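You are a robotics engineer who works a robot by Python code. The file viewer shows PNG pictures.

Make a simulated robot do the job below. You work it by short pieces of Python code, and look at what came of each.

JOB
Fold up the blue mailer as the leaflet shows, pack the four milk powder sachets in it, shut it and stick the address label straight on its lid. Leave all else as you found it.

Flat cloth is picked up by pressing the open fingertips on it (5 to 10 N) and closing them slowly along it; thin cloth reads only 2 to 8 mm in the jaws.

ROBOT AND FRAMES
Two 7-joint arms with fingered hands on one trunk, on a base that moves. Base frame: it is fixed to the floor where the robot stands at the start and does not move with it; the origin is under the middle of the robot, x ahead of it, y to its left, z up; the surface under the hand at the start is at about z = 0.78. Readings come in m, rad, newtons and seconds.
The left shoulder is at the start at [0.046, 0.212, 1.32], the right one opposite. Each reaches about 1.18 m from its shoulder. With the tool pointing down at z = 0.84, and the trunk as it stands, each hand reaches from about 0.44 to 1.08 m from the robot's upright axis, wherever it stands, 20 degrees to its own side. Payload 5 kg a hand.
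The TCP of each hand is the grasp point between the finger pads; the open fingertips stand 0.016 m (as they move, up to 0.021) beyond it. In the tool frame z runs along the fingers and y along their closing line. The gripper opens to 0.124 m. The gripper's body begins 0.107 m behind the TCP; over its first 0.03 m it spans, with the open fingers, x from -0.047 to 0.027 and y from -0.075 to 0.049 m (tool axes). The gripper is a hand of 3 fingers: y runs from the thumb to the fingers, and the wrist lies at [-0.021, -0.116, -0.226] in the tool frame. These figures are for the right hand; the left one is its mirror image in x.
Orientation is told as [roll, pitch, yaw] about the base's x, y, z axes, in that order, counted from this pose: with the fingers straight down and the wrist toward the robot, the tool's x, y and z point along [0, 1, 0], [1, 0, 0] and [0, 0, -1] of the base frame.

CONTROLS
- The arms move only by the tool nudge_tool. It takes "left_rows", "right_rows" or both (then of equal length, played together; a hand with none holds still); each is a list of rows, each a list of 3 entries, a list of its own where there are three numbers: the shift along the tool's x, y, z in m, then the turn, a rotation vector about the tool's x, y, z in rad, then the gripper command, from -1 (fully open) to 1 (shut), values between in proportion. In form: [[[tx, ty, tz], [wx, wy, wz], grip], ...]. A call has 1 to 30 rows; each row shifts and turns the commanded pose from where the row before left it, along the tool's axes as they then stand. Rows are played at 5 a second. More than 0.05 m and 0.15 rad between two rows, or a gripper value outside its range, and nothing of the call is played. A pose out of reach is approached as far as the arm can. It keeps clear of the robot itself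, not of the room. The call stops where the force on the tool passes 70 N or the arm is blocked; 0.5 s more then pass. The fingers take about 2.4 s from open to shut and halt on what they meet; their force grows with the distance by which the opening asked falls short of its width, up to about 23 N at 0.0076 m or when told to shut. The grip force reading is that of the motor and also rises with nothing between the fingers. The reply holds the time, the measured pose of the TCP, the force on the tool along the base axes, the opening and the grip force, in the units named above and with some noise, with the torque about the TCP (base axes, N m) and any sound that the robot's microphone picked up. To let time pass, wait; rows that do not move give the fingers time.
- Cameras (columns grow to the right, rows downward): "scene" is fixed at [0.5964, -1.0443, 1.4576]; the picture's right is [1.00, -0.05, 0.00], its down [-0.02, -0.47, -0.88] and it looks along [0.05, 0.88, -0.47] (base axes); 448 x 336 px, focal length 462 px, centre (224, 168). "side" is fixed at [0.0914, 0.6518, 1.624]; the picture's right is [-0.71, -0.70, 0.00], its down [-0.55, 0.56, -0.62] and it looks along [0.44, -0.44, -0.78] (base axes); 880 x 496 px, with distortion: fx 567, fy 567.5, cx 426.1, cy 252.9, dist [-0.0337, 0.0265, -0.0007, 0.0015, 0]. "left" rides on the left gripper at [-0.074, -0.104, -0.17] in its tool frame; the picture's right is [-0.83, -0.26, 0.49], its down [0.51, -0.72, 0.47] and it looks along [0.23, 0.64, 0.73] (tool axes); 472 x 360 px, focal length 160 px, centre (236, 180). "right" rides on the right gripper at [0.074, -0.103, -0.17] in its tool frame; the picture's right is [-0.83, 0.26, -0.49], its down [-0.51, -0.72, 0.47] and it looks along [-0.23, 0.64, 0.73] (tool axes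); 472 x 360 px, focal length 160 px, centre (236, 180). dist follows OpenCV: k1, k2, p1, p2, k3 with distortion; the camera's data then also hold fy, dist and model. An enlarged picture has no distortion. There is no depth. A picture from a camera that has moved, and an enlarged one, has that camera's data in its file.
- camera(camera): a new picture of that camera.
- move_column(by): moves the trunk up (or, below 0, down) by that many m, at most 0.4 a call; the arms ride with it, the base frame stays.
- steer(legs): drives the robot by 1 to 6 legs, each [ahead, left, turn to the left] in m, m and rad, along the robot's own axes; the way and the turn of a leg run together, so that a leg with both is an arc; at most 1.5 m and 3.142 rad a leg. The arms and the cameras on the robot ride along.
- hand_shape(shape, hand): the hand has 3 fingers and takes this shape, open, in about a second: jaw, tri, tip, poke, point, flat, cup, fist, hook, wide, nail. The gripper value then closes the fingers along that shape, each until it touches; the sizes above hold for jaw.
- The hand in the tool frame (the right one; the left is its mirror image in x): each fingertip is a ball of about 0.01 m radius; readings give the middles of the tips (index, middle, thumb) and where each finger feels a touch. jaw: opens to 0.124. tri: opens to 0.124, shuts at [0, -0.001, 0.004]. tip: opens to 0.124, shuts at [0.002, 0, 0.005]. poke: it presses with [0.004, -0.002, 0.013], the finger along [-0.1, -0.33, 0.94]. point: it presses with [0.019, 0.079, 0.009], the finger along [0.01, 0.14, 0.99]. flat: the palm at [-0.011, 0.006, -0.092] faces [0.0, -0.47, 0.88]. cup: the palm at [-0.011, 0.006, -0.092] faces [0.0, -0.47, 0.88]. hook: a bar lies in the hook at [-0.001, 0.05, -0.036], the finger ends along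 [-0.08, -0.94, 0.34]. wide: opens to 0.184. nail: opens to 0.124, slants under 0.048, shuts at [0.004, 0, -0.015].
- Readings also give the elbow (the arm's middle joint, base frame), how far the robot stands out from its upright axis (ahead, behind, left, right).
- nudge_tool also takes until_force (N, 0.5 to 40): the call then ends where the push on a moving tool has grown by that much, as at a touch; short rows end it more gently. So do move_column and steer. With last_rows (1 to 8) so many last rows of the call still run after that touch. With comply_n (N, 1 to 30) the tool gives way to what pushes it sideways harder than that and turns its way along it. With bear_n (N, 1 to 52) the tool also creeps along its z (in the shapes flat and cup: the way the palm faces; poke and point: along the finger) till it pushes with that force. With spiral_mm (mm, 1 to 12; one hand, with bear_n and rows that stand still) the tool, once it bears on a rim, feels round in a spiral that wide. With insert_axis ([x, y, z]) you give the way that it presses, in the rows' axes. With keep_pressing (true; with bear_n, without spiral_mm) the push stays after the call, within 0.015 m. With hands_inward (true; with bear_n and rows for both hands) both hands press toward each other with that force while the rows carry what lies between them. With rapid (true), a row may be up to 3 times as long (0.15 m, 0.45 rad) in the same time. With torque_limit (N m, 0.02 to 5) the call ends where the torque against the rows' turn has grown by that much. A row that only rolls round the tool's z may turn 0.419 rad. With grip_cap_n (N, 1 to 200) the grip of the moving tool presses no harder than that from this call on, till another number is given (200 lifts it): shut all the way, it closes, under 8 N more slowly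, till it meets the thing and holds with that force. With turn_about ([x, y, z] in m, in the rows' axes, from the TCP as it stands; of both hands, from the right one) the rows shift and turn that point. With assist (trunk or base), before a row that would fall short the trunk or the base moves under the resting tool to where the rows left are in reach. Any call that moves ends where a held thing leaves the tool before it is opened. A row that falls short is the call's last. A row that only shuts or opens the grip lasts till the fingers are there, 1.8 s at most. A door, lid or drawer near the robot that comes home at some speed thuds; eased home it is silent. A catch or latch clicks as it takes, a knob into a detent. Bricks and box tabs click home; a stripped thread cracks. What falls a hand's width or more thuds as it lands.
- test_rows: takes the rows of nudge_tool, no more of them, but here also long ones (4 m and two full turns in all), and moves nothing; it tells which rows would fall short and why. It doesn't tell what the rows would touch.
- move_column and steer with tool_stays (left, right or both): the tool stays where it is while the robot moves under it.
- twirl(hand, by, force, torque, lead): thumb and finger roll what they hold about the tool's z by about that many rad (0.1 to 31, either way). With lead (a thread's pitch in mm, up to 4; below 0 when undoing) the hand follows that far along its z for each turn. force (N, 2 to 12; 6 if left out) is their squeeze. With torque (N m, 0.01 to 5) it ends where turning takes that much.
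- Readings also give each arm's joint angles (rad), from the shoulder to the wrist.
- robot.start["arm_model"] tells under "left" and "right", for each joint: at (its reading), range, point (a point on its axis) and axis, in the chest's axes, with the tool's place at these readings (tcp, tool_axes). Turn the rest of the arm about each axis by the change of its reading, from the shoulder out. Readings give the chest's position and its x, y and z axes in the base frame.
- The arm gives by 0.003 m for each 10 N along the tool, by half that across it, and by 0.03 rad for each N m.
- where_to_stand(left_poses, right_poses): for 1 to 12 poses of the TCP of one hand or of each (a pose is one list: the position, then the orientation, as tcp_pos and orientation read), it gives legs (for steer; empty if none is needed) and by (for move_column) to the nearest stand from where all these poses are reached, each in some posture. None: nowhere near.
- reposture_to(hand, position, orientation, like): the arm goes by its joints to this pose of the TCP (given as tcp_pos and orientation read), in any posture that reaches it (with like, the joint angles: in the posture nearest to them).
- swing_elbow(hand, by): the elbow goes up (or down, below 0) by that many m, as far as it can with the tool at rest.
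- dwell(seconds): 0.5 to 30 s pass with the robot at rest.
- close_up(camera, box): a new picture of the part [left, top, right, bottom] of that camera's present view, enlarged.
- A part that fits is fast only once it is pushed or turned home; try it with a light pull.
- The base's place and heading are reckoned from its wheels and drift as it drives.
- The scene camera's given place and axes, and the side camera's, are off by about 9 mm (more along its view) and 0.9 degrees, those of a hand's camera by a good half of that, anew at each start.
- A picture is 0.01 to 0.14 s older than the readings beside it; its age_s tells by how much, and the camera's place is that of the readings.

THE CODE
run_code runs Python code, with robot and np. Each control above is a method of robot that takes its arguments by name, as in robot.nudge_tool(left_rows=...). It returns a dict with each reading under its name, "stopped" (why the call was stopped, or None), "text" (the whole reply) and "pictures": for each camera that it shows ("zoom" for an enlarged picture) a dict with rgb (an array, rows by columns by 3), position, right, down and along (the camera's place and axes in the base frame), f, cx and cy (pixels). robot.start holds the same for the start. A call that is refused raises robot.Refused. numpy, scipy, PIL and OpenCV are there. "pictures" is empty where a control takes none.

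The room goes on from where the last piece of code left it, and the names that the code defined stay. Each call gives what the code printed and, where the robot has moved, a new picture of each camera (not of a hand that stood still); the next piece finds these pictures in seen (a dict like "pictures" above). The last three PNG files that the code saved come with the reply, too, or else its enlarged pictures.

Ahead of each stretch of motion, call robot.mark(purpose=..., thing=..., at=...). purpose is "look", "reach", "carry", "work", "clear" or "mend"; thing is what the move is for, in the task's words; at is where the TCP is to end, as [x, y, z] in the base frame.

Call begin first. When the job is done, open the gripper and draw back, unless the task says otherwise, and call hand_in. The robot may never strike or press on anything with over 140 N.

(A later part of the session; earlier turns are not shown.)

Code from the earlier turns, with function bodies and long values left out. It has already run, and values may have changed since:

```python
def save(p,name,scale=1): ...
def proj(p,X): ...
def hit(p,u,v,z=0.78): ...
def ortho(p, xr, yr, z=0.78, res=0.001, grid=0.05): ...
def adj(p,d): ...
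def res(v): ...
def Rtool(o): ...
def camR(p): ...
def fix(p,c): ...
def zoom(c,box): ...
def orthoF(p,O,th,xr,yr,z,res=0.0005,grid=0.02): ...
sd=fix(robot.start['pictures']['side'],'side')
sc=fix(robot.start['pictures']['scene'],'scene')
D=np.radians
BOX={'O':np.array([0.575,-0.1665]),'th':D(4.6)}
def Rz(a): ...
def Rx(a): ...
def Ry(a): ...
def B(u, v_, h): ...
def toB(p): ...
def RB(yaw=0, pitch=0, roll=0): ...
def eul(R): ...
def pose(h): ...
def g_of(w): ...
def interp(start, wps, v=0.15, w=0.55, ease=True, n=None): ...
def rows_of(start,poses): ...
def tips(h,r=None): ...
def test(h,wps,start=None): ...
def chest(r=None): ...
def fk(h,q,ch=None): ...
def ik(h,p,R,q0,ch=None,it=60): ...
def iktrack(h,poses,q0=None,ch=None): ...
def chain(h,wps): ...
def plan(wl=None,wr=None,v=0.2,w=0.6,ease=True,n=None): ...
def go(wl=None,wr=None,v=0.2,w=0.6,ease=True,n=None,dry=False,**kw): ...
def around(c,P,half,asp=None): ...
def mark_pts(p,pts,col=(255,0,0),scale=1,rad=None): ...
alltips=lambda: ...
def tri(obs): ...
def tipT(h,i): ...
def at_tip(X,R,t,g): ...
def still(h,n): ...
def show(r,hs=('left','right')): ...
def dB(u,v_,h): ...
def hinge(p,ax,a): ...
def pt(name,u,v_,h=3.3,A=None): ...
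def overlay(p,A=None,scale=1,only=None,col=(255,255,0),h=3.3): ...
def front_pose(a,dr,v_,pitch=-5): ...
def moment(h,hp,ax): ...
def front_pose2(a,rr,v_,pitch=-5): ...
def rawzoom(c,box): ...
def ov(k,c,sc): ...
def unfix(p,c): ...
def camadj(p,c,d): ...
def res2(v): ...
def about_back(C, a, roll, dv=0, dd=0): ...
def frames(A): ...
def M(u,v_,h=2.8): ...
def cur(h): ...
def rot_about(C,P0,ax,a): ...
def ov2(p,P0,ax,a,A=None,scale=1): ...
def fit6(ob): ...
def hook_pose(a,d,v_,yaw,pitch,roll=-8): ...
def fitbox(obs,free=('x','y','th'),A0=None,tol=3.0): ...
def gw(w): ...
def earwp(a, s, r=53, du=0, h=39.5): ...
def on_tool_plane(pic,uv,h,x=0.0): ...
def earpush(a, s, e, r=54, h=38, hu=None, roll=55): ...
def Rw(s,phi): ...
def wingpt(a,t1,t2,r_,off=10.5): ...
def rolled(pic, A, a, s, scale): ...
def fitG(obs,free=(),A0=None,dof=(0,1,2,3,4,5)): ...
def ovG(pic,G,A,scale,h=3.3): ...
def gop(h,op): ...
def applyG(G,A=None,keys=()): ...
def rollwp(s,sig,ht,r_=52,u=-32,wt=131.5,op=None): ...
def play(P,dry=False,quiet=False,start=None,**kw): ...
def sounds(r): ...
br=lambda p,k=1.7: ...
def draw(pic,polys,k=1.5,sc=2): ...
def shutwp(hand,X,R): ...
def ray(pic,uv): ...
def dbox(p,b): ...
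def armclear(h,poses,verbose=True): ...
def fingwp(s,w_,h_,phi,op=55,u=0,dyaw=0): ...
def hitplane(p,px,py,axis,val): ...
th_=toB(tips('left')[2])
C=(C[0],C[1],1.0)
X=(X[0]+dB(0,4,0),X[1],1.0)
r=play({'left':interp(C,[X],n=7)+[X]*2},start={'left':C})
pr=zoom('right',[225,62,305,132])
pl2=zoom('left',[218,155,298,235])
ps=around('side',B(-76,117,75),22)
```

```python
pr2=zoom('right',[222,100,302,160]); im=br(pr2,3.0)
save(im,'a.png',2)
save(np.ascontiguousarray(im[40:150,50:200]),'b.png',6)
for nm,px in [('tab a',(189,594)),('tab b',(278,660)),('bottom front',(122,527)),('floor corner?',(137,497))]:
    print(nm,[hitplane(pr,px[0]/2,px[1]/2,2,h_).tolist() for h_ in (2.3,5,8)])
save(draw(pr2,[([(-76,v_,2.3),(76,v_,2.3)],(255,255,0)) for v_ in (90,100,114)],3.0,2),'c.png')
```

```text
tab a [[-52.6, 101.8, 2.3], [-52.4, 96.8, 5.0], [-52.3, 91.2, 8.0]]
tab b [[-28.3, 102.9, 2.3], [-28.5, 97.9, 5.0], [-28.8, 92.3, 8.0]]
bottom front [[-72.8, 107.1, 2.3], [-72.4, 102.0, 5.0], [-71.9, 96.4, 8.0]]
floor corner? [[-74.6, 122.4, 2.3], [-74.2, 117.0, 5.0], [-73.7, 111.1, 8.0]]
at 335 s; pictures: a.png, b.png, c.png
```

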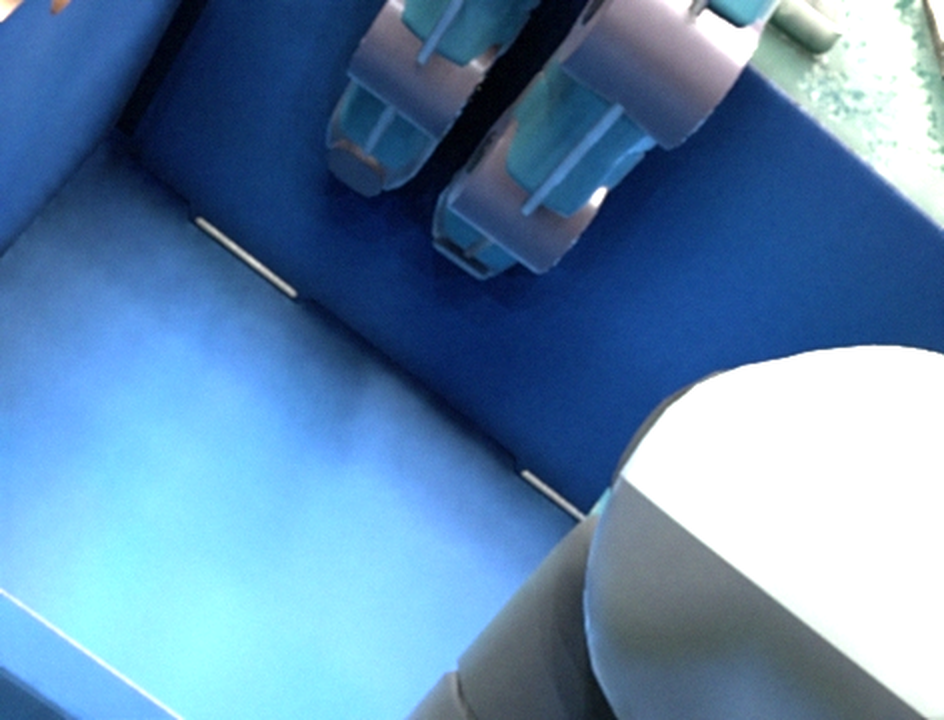

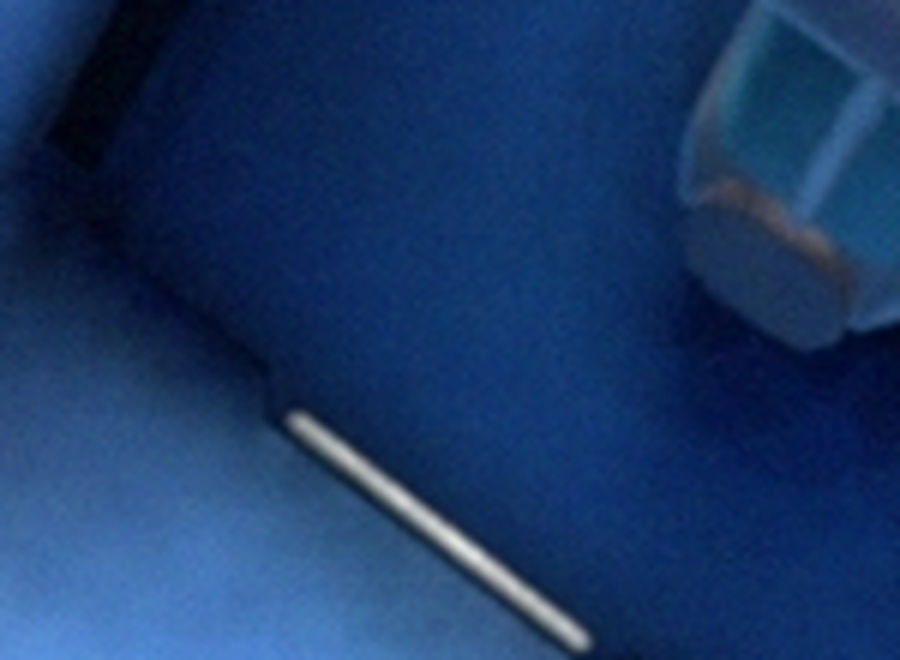

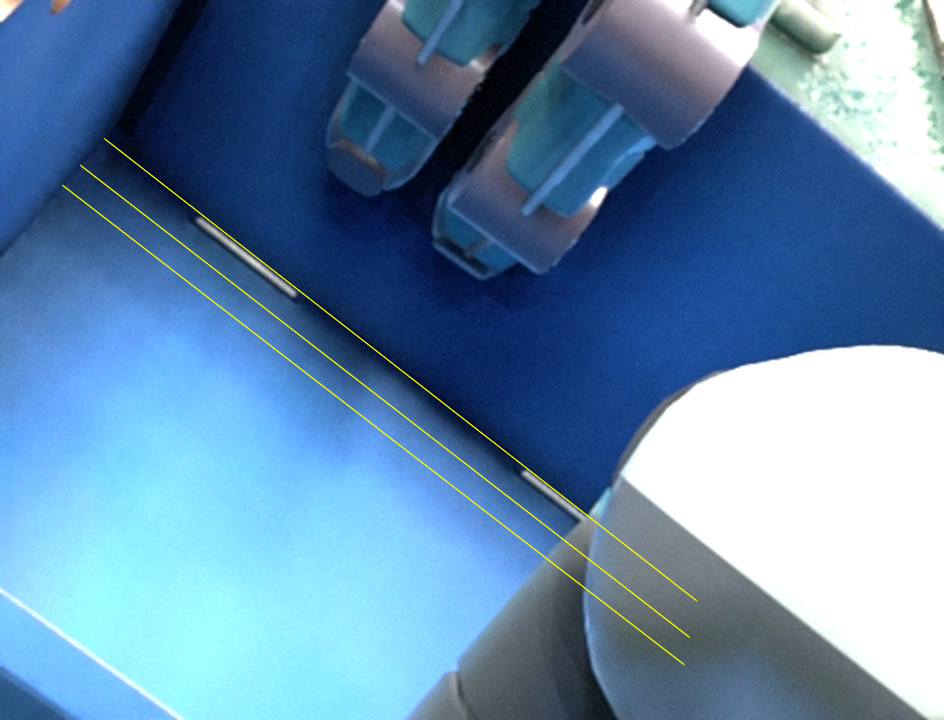

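```python
r=robot.nudge_tool(left_rows=[[[0,-0.0007,0],[0,0,0],1.0]]*3+still('left',1)); show(r); sounds(r); print(r['left_wrist_torque'])
pr2=zoom('right',[222,100,302,160])
save(draw(pr2,[([(-76,v_,2.3),(-56,v_,2.3)],(255,255,0)) for v_ in (90,100,114)],3.0,2),'a.png')
ps=around('side',B(-76,117,75),22); save(br(ps,1.5),'c.png',1)
```

```text
t 336.2 stopped: None
  left box [-24.9 117.8  45.6] ori [  0.2 -11.3 -94.2] F(box) [ 2.  -6.  -0.2] w 0.0146 gf 23.6 idx [-33.2 104.   45.4] thumb [-26.  128.3  42.3]
    touch [[-33.3, 110.4, 44.8], [-10.3, 110.5, 45.0], [-25.8, 120.3, 42.2]]
  right box [  21.7 -118.3   18.3] ori [ 0.1 -2.6 89.8] F(box) [-0.6  1.3 24.4] w 0.0063 gf 22.7 idx [  12.9 -107.6   14.8] thumb [  20.4 -130.6   14.1]
    touch [[10.8, -110.4, 7.9], [36.4, -114.2, 15.2], [22.6, -123.2, 15.3]]
   {'right_still pressing with': 24}
[0.06, -0.01, -0.05]
at 336 s; pictures: scene, side, a.png, c.png
```

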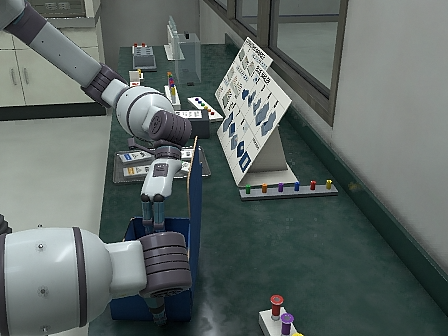

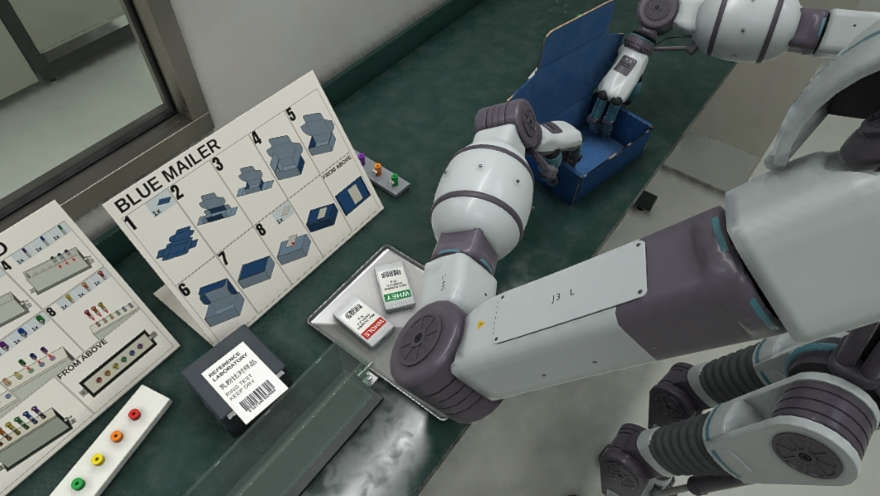

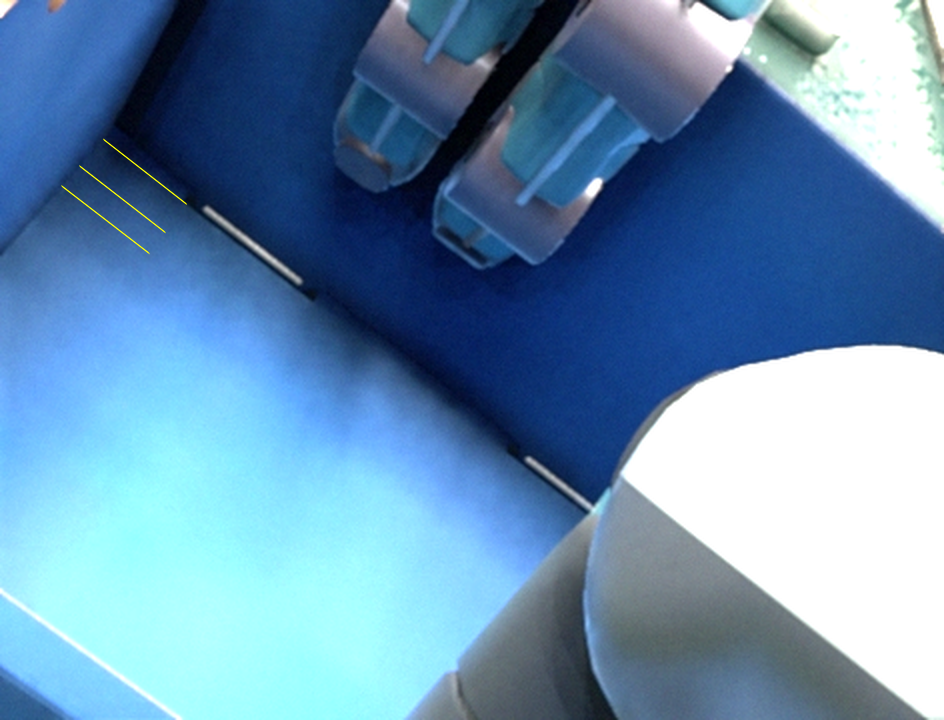

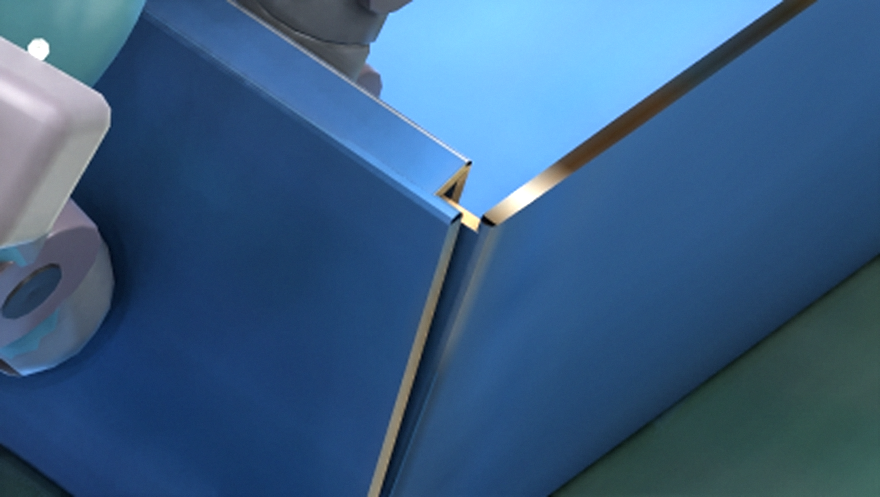

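```python
C=cur('left'); th_=toB(tips('left')[2]); C=(C[0],C[1],1.0)
X=rot_about(C,th_,(1,0,0),13); X=(X[0]+dB(0,-2.5,-2.5),X[1],1.0)
print(toB(X[0]))
robot.mark(purpose='work',thing='tabs of the left inner wall',at=X[0].tolist())
r=play({'left':interp(C,[X],n=6)+[X]*1},start={'left':C}); show(r,('right',)); sounds(r); print(r['left_wrist_torque'])
pr2=zoom('right',[222,100,302,160])
save(draw(pr2,[([(-76,v_,2.3),(-56,v_,2.3)],(255,255,0)) for v_ in (90,100,114)],3.0,2),'a.png')
ps=around('side',B(-76,117,75),22); save(br(ps,1.5),'c.png',1)
```

```text
[-25.15543757 115.69513494  41.10200765]
t 337.7 stopped: None
  left box [-26.  117.1  42.4] ori [  0.3   1.4 -94.3] F(box) [-0.3 -0.4  5.2] w 0.0129 gf 22.7 idx [-35.5 105.7  39.3] thumb [-27.  129.3  41.1]
    touch [[-35.6, 111.5, 39.1], [-11.1, 112.4, 39.7], [-26.6, 120.6, 40.6]]
   {'right_still pressing with': 24}
t 337.7 stopped: None
  right box [  21.7 -118.2   18.2] ori [ 0.2 -2.5 89.8] F(box) [-0.3  0.5 24.5] w 0.0063 gf 22.5 idx [  12.8 -107.6   14.7] thumb [  20.4 -130.6   14.1]
    touch [[11.3, -110.6, 8.3], [36.0, -114.5, 15.2], [22.4, -123.1, 15.1]]
   {'right_still pressing with': 24}
[-0.07, 0.01, 0.01]
at 338 s; pictures: scene, left, side, a.png, c.png
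```

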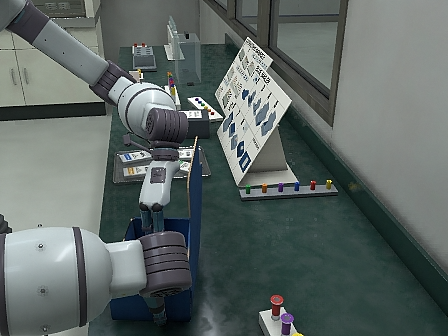

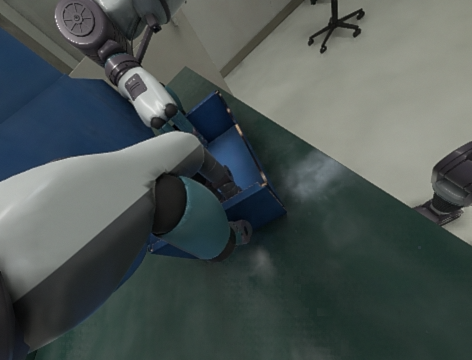

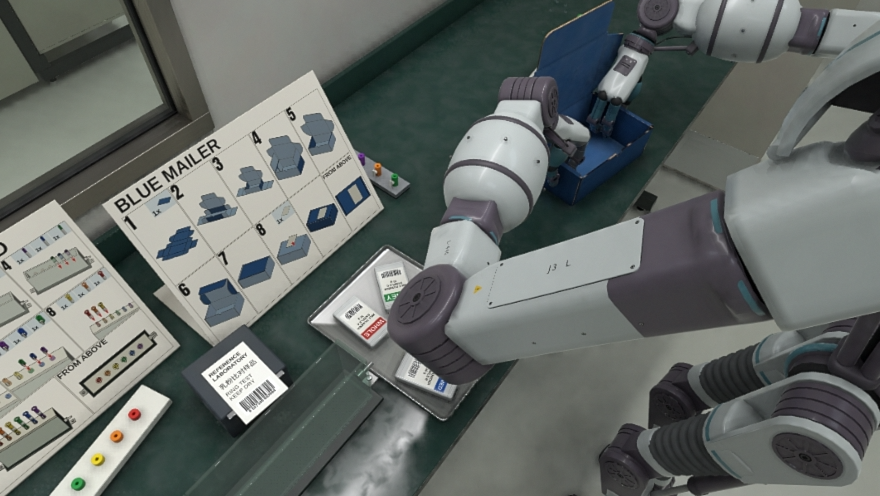

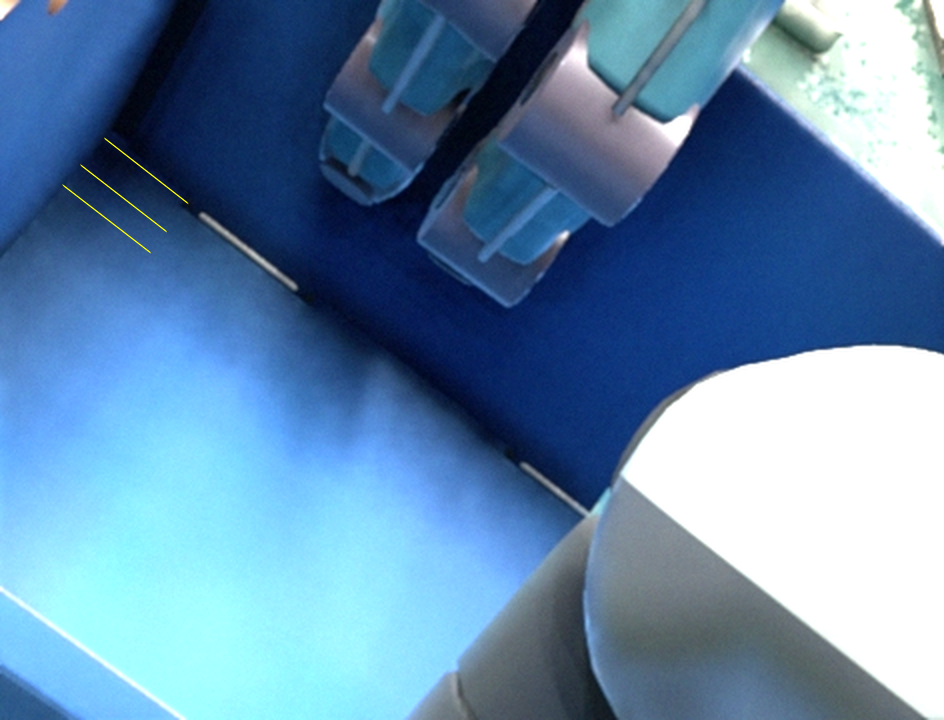

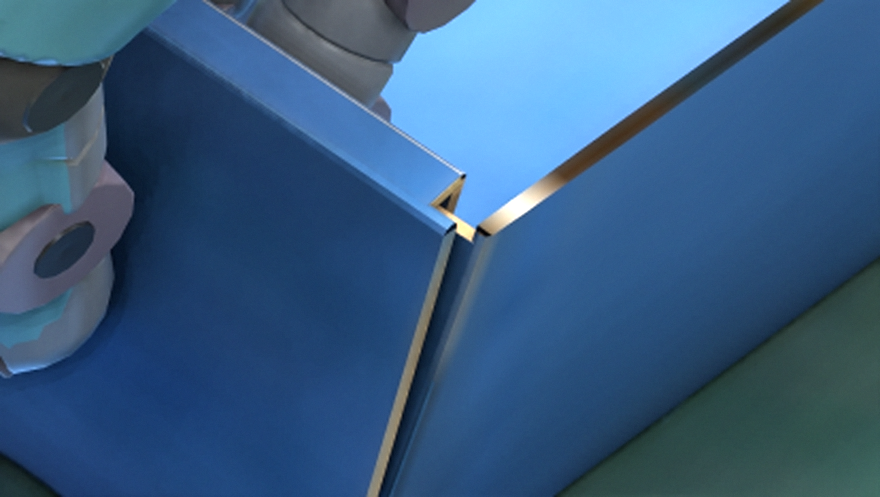

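```python
r=robot.nudge_tool(left_rows=[[[0,-0.0004,0],[-0.025,0,0],1.0]]*0+[[[0,-0.0003,0],[0,0,0],1.0]]*3+still('left',3),bear_n=28); show(r); sounds(r); print(r['left_wrist_torque'])
pr2=zoom('right',[222,100,302,160])
save(draw(pr2,[([(-76,v_,2.3),(-56,v_,2.3)],(255,255,0)) for v_ in (90,100,114)],3.0,2),'a.png')
ps=around('side',B(-76,117,75),22); save(br(ps,1.5),'c.png',1)
```

```text
t 339.1 stopped: None
  left box [-25.  117.5  40.7] ori [  0.6   1.1 -94.4] F(box) [-2.   0.4 27.1] w 0.0137 gf 22.4 idx [-33.6 105.2  37.6] thumb [-26.4 129.3  40.5]
    touch [[-33.4, 112.4, 37.2], [-10.3, 113.0, 38.1], [-26.0, 122.1, 39.5]]
  right box [  21.4 -118.2   18.3] ori [ 0.2 -2.5 89.7] F(box) [ 3.1 -1.  24.9] w 0.0063 gf 23.3 idx [  12.6 -107.6   14.8] thumb [  20.1 -130.6   14.2]
    touch [[10.8, -110.2, 9.6], [35.6, -114.3, 16.3], [22.1, -123.9, 14.8]]
   {'left_mean force': [-1.68, 0.81, 26.94], 'right_mean force': [3.04, -0.51, 24.02], 'right_still pressing with': 24, 'heard': 'click, click'}
SOUND ['heard: click, click']
[-0.08, 0.02, -0.03]
at 339 s; pictures: scene, side, a.png, c.png
```

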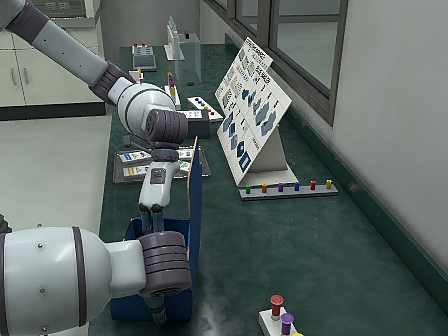

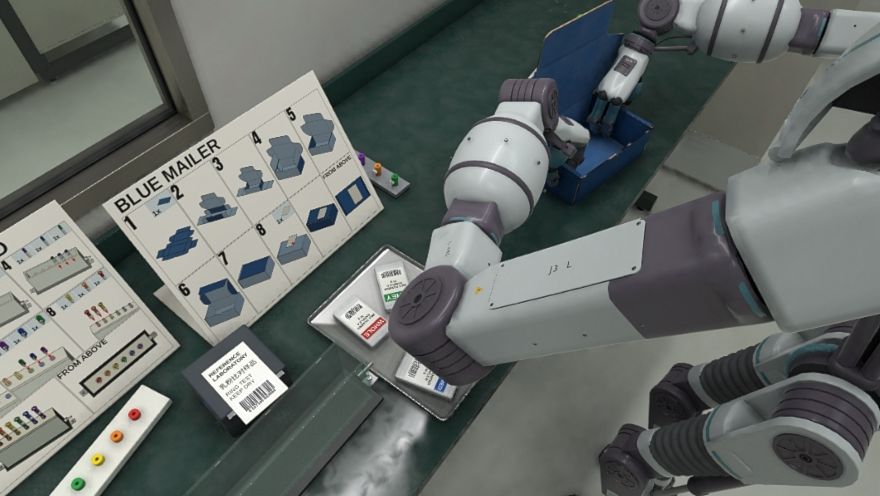

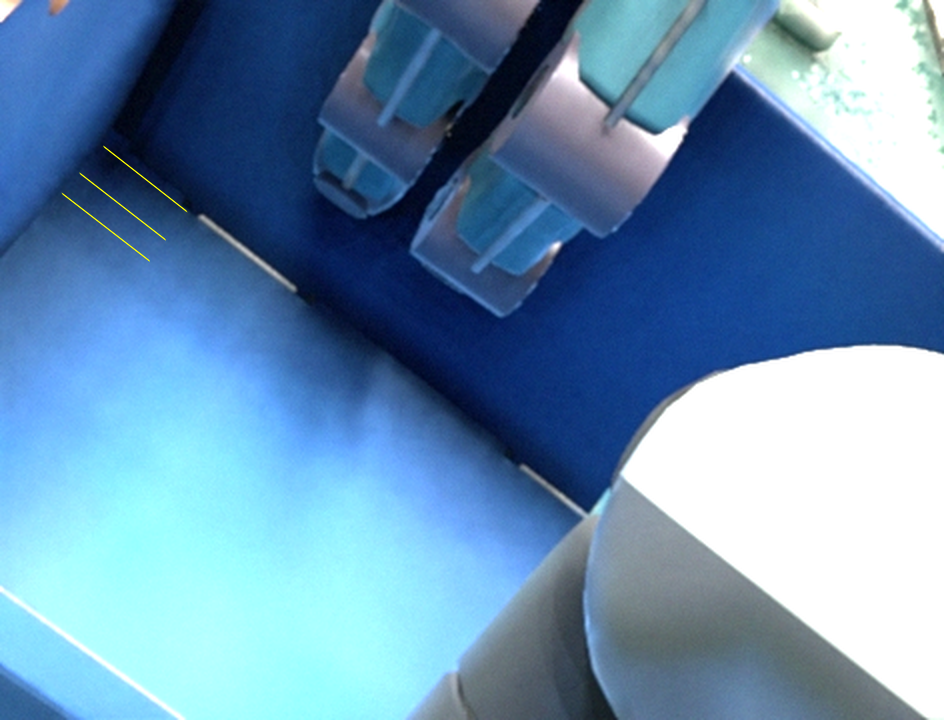

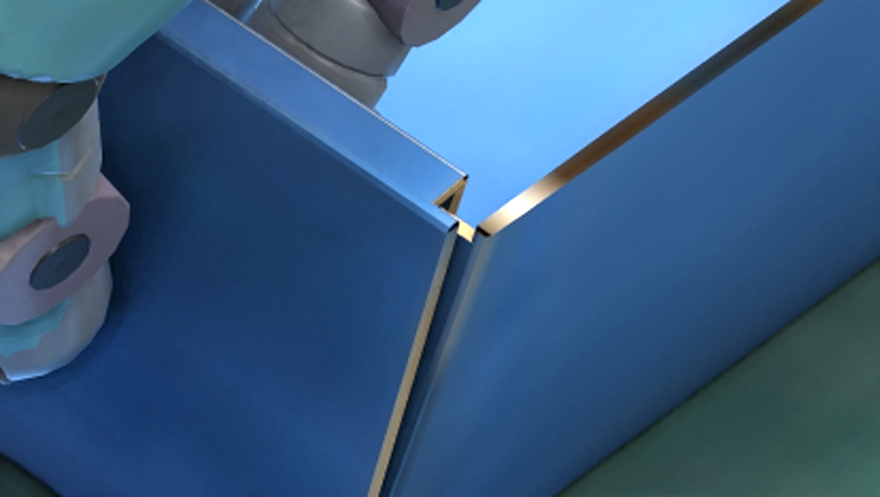

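```python
a=zoom('side',[170,95,400,345]); save(a,'a.png',1.5)
ts=zoom('side',[300,235,520,425]); save(ts,'b.png',1.3)
tc=zoom('scene',[105,135,215,195]); save(tc,'c.png',2.2)
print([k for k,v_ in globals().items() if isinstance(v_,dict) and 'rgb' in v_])
print(robot.start['pictures'].keys())
```

```text
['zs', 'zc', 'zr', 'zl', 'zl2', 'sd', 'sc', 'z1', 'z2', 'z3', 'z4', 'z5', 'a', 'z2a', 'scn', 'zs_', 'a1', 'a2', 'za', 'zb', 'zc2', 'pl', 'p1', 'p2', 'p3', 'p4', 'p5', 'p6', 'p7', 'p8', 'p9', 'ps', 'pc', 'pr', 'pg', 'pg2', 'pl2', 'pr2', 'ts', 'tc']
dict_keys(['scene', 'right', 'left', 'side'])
at 339 s; pictures: a.png, b.png, c.png
```

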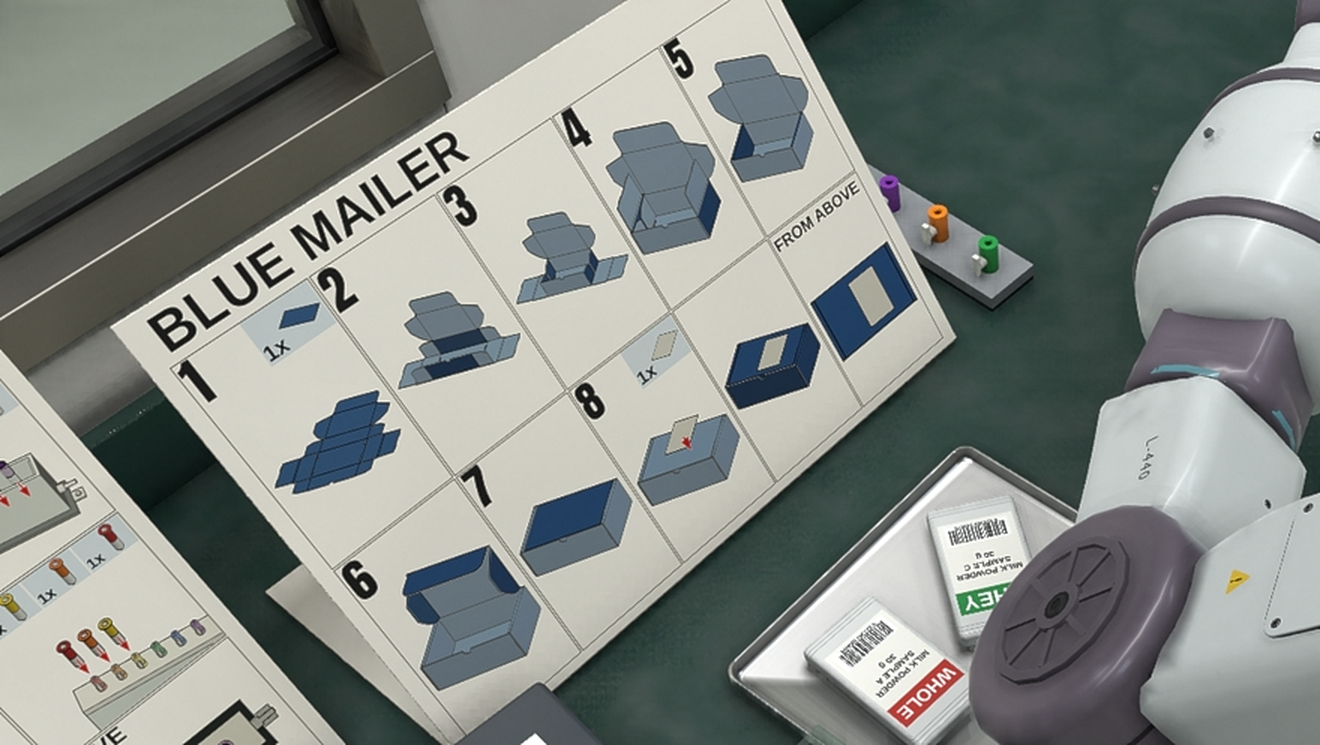

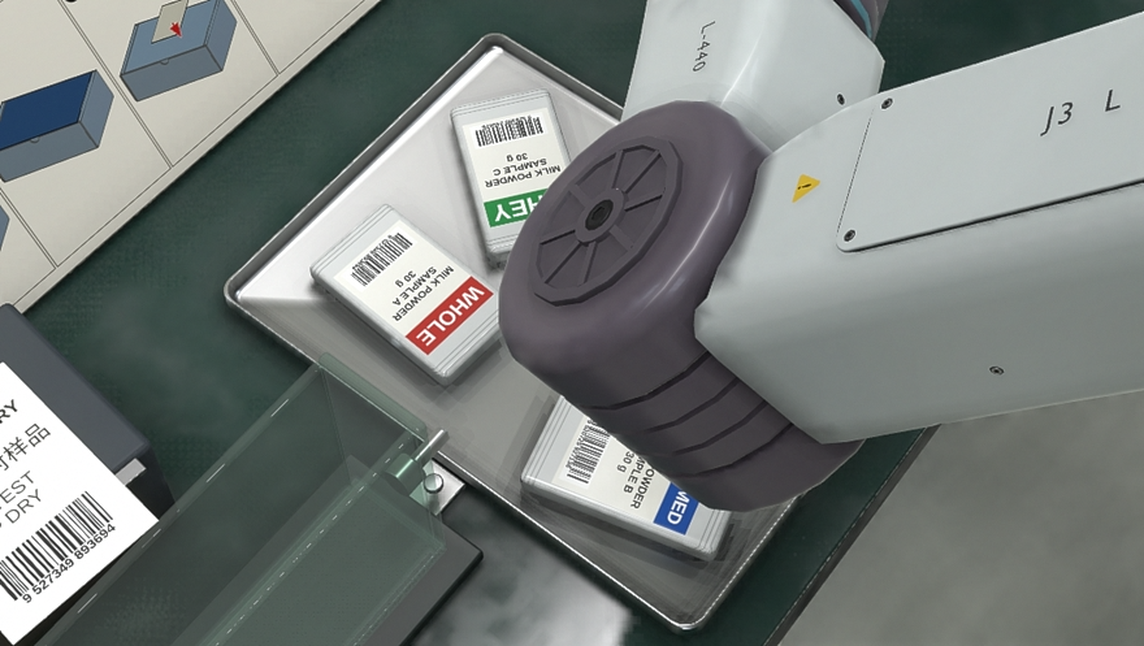

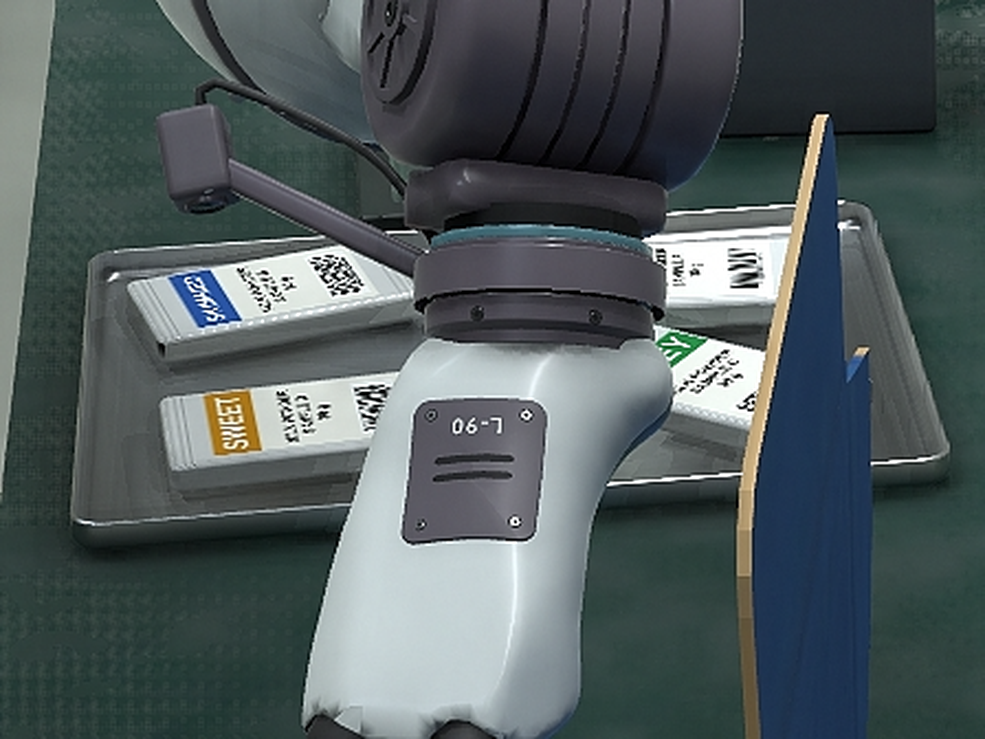

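```python
for k in ['zs','zc','zr','zl','zl2','sd','sc','z1','z2','z3','z4','z5','scn','zs_','za','zb','zc2','p5','p6','p7','p8','p9','pg','pg2','pc']:
    p=globals()[k]; uv=proj(p,np.array([0.45,0.31,0.795])); H,W=p['rgb'].shape[:2]
    print(k,p['position'].round(2),round(p['f']),uv.round(0),(W,H), 0<uv[0]<W and 0<uv[1]<H)
o1=ortho(sd,(0.27,0.66),(0.14,0.50),z=0.795,res=0.0005); o2=ortho(sc,(0.27,0.66),(0.14,0.50),z=0.795,res=0.0005)
save(np.hstack([o1,o2]),'a.png')
o1=ortho(ts,(0.27,0.66),(0.14,0.50),z=0.795,res=0.0005); o2=ortho(tc,(0.27,0.66),(0.14,0.50),z=0.795,res=0.0005)
save(np.hstack([o1,o2]),'b.png')
```

```text
zs [0.09 0.65 1.62] 1248 [256. 618.] (880, 497) False
zc [ 0.6  -1.04  1.46] 766 [79. 30.] (448, 336) True
zr [0.54 0.06 1.22] 280 [-324.  248.] (472, 360) False
zl [0.29 0.38 1.18] 339 [162. 408.] (472, 360) False
zl2 [0.29 0.38 1.18] 349 [161. 137.] (472, 360) True
sd [0.08 0.66 1.63] 567 [414. 324.] (880, 496) True
sc [ 0.6  -1.04  1.46] 462 [159. 162.] (448, 336) True
z1 [ 0.6  -1.04  1.46] 633 [119. 100.] (448, 336) True
z2 [0.08 0.67 1.63] 1121 [187. 642.] (880, 497) False
z3 [0.77 0.02 0.97] 288 [1294. -116.] (472, 360) False
z4 [0.46 0.18 0.96] 221 [1145. 1569.] (472, 360) False
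z5 [ 0.32 -0.18  0.99] 686 [-1898.  -881.] (472, 360) False
scn [ 0.6  -1.04  1.46] 462 [159. 162.] (448, 336) True
zs_ [0.08 0.66 1.63] 1248 [249. 606.] (880, 497) False
za [0.08 0.67 1.63] 2954 [ 331. 1323.] (880, 497) False
zb [ 0.6  -1.04  1.46] 1723 [-343. -232.] (448, 336) False
zc2 [ 0.72 -0.33  1.  ] 539 [ 305. -735.] (472, 360) False
p5 [ 0.38 -0.11  1.01] 2558 [-1424. -4746.] (472, 360) False
p6 [ 0.6  -1.04  1.46] 7385 [ -170. -1399.] (448, 336) False
p7 [ 0.37 -0.11  1.01] 2558 [ -960. -5798.] (472, 360) False
p8 [0.08 0.67 1.63] 8704 [ 165. 1693.] (880, 497) False
p9 [ 0.6  -1.04  1.46] 7385 [  -9. -306.] (448, 336) False
pg [0.08 0.67 1.63] 1424 [587.  59.] (880, 497) True
pg2 [ 0.6  -1.04  1.46] 2216 [143. 373.] (448, 336) False
pc [0.08 0.67 1.63] 8704 [-283. 2027.] (880, 497) False
at 339 s; pictures: a.png, b.png
```

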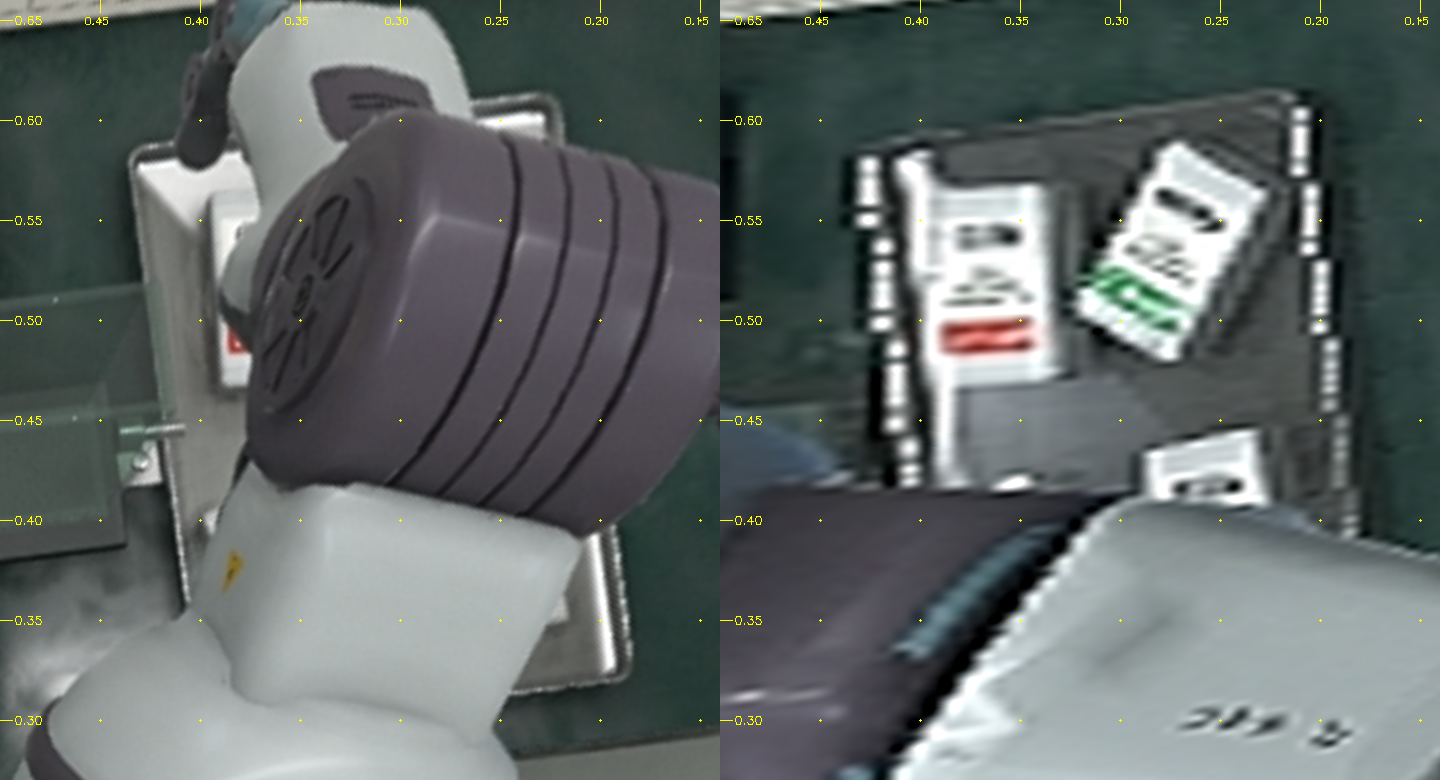

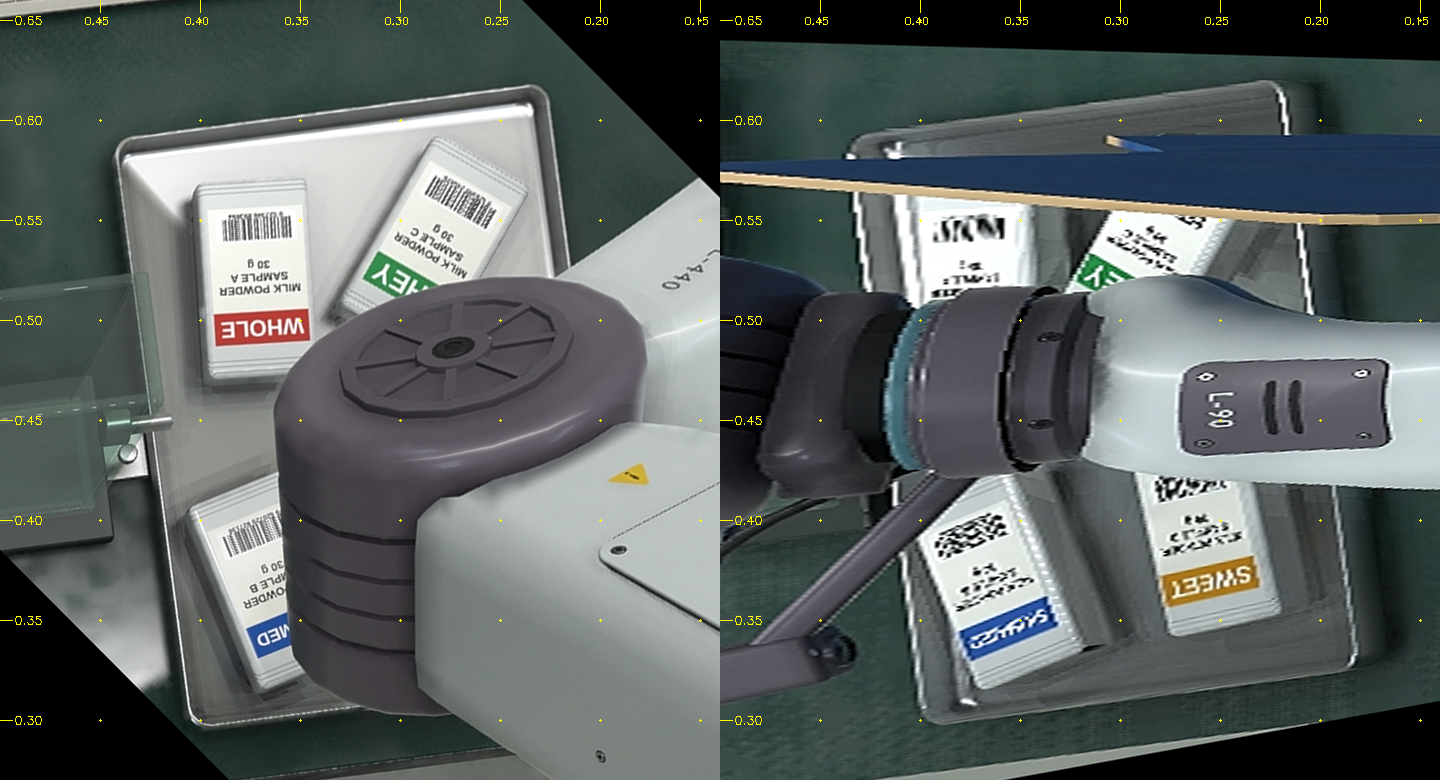

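```python
t1=zoom('scene',[110,140,160,177.5]); save(br(t1,1.2),'a.png',2.2)
t2=zoom('side',[385,335,475,425]); save(br(t2,1.2),'b.png',1.3)
t3=zoom('side',[325,250,425,355]); save(br(t3,1.1),'c.png',1.3)
```

```text
at 339 s; pictures: a.png, b.png, c.png
```

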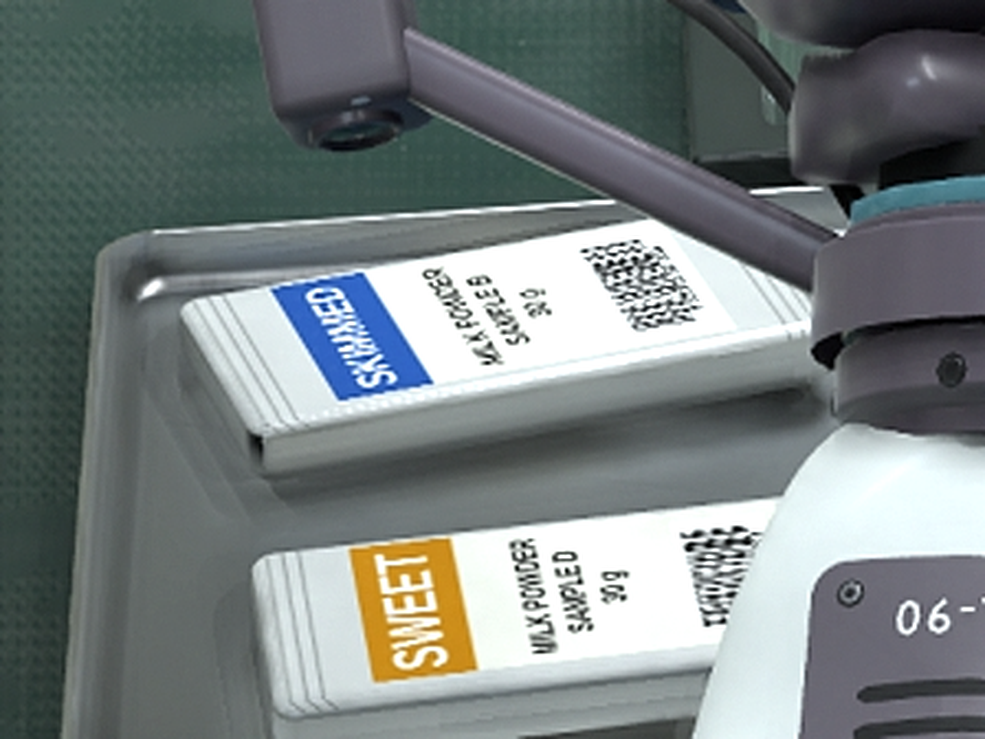

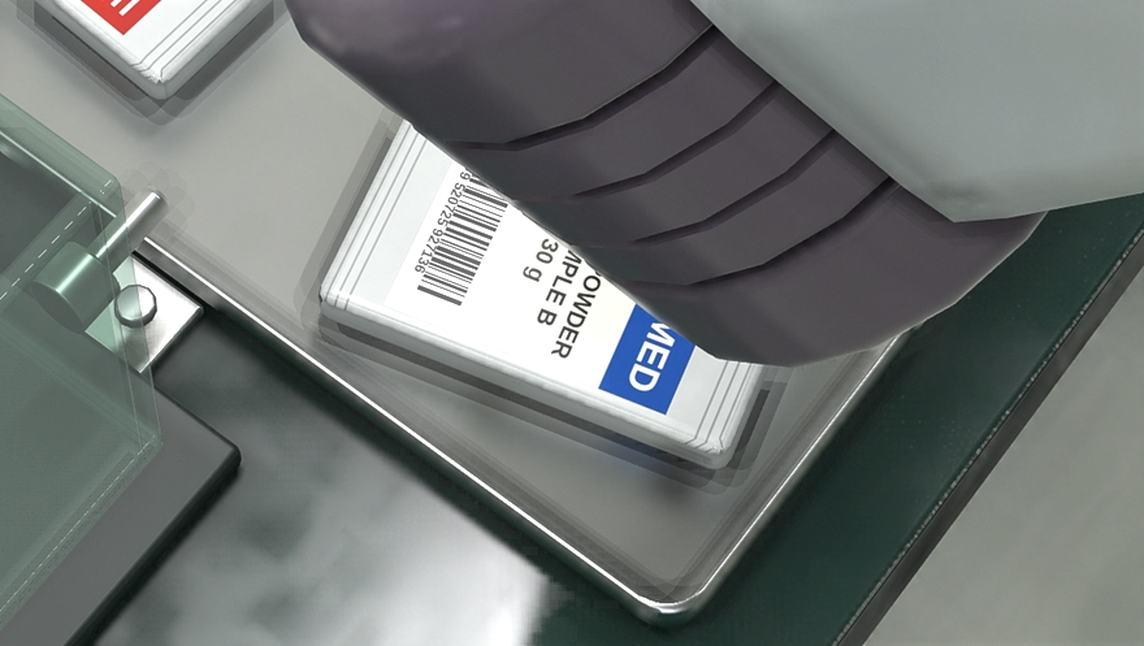

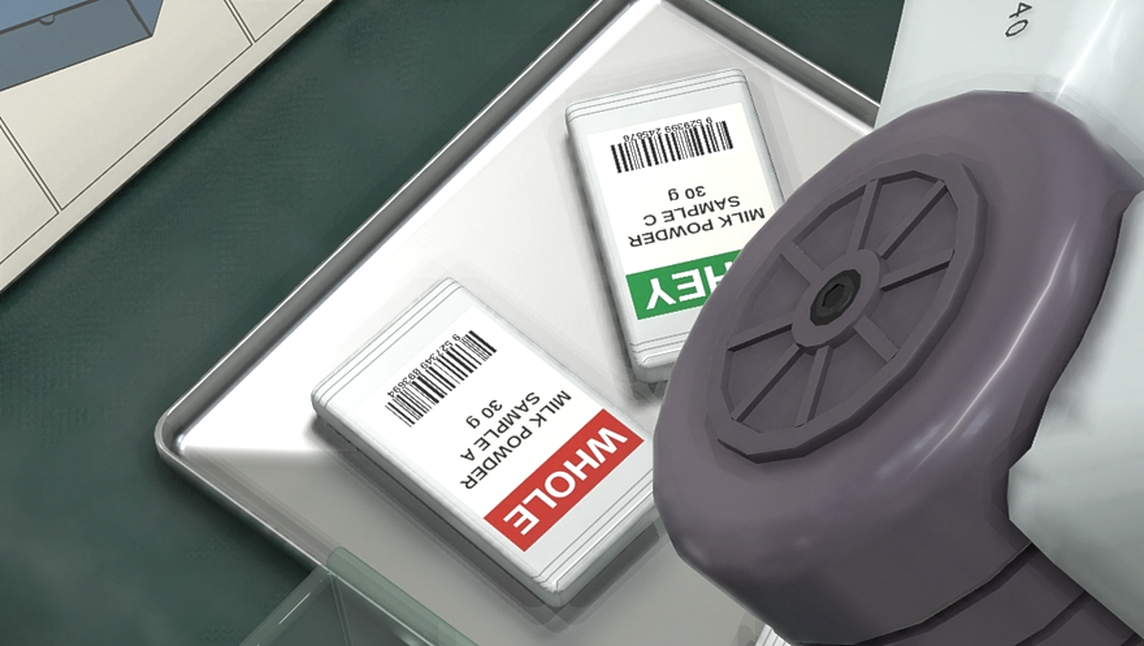

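```python
X,e=tri([(t2,(724/1.3,447/1.3)),(t1,(181/2.2,303/2.2))]); print('SKIM near-left corner',X.round(4),e)
X,e=tri([(t2,(668/1.3,414/1.3)),(t1,(270/2.2,287/2.2))]); print('SKIM band corner',X.round(4),e)
X,e=tri([(t2,(598/1.3,388/1.3)),(t1,(362/2.2,271/2.2))]); print('SKIM band corner2',X.round(4),e)
ZS=0.793
def H(p,sc_,*pts): return np.array([hit(p,a/sc_,b/sc_,ZS)[:2] for a,b in pts])
def rect(P0,P1,P2):  # corner, along long side, along short side
    L=P1-P0; W=P2-P0; ps=np.degrees(np.arctan2(L[1],L[0])); return P0+L/2+W/2,ps,np.linalg.norm(L),np.linalg.norm(W)
a_=H(t3,1.3,(310,393),(556,596),(448,275)); print('WHOLE',rect(*a_))
a_=H(t3,1.3,(567,103),(637,372),(743,67)); print('WHEY',rect(*a_))
a_=H(t1,2.2,(255,436),(820,322),(180,301)); print('SKIM',rect(*a_))
a_=H(t2,1.3,(725,455),(320,299),(765,365)); print('SKIM side',rect(*a_))
a_=H(t1,2.2,(277,718),(695,665),(251,555)); print('SWEET',rect(*a_),a_)
print('tray rim left',[hit(t2,a/1.3,b/1.3,0.795).round(3) for a,b in[(150,245),(650,603),(890,342)]])
```

```text
SKIM near-left corner [0.3159 0.3681 0.7961] [0.36744701503030464, 0.36744701503028804]
SKIM band corner [0.3301 0.3717 0.7971] [0.056742574165449956, 0.05674257416549594]
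SKIM band corner2 [0.345 0.378 0.797] [0.24106116374640757, 0.24106116374659092]
WHOLE (array([0.52209209, 0.37069176]), np.float64(-176.60062869234136), np.float64(0.09779954130358023), np.float64(0.05402057575707015))
WHEY (array([0.53805252, 0.28192349]), np.float64(149.60763113604463), np.float64(0.09909048819589283), np.float64(0.05448279801767823))
SKIM (array([0.36887718, 0.3693046 ]), np.float64(24.506346087101335), np.float64(0.09810335300973921), np.float64(0.05650046972052886))
SKIM side (array([0.3649487, 0.3760157]), np.float64(22.421163358810556), np.float64(0.09752112034901249), np.float64(0.023325501843327358))
SWEET (array([0.37800098, 0.25874026]), np.float64(13.841935202463299), np.float64(0.06503605956815994), np.float64(0.057633549607223396)) [[0.35260047 0.22281272]
 [0.41574785 0.23837221]
 [0.34025411 0.2791083 ]]
tray rim left [array([0.442, 0.424, 0.795]), array([0.304, 0.405, 0.795]), array([0.307, 0.324, 0.795])]
at 339 s; pictures: none, as the robot has not moved
```

```python
SA={'WHEY':[np.array([0.537,0.283]),-30.0],'SWEET':[np.array([0.3947,0.2558]),13.0],'WHOLE':[np.array([0.5215,0.3718]),3.4],'SKIMMED':[np.array([0.3716,0.362]),22.5]}
def RW(yaw,pitch=0,roll=0): return RB(yaw-np.degrees(BOX['th']),pitch,roll)
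def sachwp(n,z,op,off=10):
    c,ps=SA[n]; e=np.array([np.cos(D(ps)),np.sin(D(ps))])
    return (np.r_[c-e*(off+2)/1000,z],RW(ps-90,-2),g_of(op/1000))
for n in SA:
    w=[sachwp(n,0.87,70),sachwp(n,0.797,66)]
    print(n,end=' '); armclear('left',[cur('left')]+w)
    C=cur('left'); rows=rows_of(C,w)
    print(robot.test_rows(left_rows=rows)['text'].split('\n')[0])
w=[(B(-10,0,120),RB(-90,-2),1.0),(B(-10,0,17),RB(-90,-2),1.0)]
armclear('left',w)
```

```text
WHEY {'trough': 44, 'disp': 93, 'tray': 119} elbow [0.23 0.58 1.14] wrist [0.61 0.39 1.02] q [ 0.89  0.94 -1.08  1.56  1.79 -1.36 -1.7 ] err 0.0001
every row is in reach
SWEET {'trough': 57, 'disp': 158, 'tray': 119} elbow [0.09 0.66 1.21] wrist [0.38 0.38 1.02] q [ 0.53  1.27 -1.04  2.09  1.47 -0.63 -0.84] err 0.0001
every row is in reach
WHOLE {'trough': 21, 'disp': 59, 'tray': 120} elbow [0.14 0.64 1.18] wrist [0.52 0.5  1.02] q [ 0.69  1.16 -0.95  1.66  1.88 -0.99 -1.41] err 0.0001
every row is in reach
SKIMMED {'trough': 20, 'disp': 142, 'tray': 119} elbow [0.05 0.69 1.29] wrist [0.33 0.48 1.02] q [ 0.43  1.47 -1.04  2.05  1.78 -0.42 -1.06] err 0.0001
every row is in reach
{'trough': 128, 'disp': 236, 'tray': 142} elbow [0.33 0.28 1.01] wrist [ 0.52 -0.12  1.02] q [ 0.9   0.22 -1.24  1.59  1.06 -1.04 -0.53] err 0.0002
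at 339 s; pictures: scene, side
```

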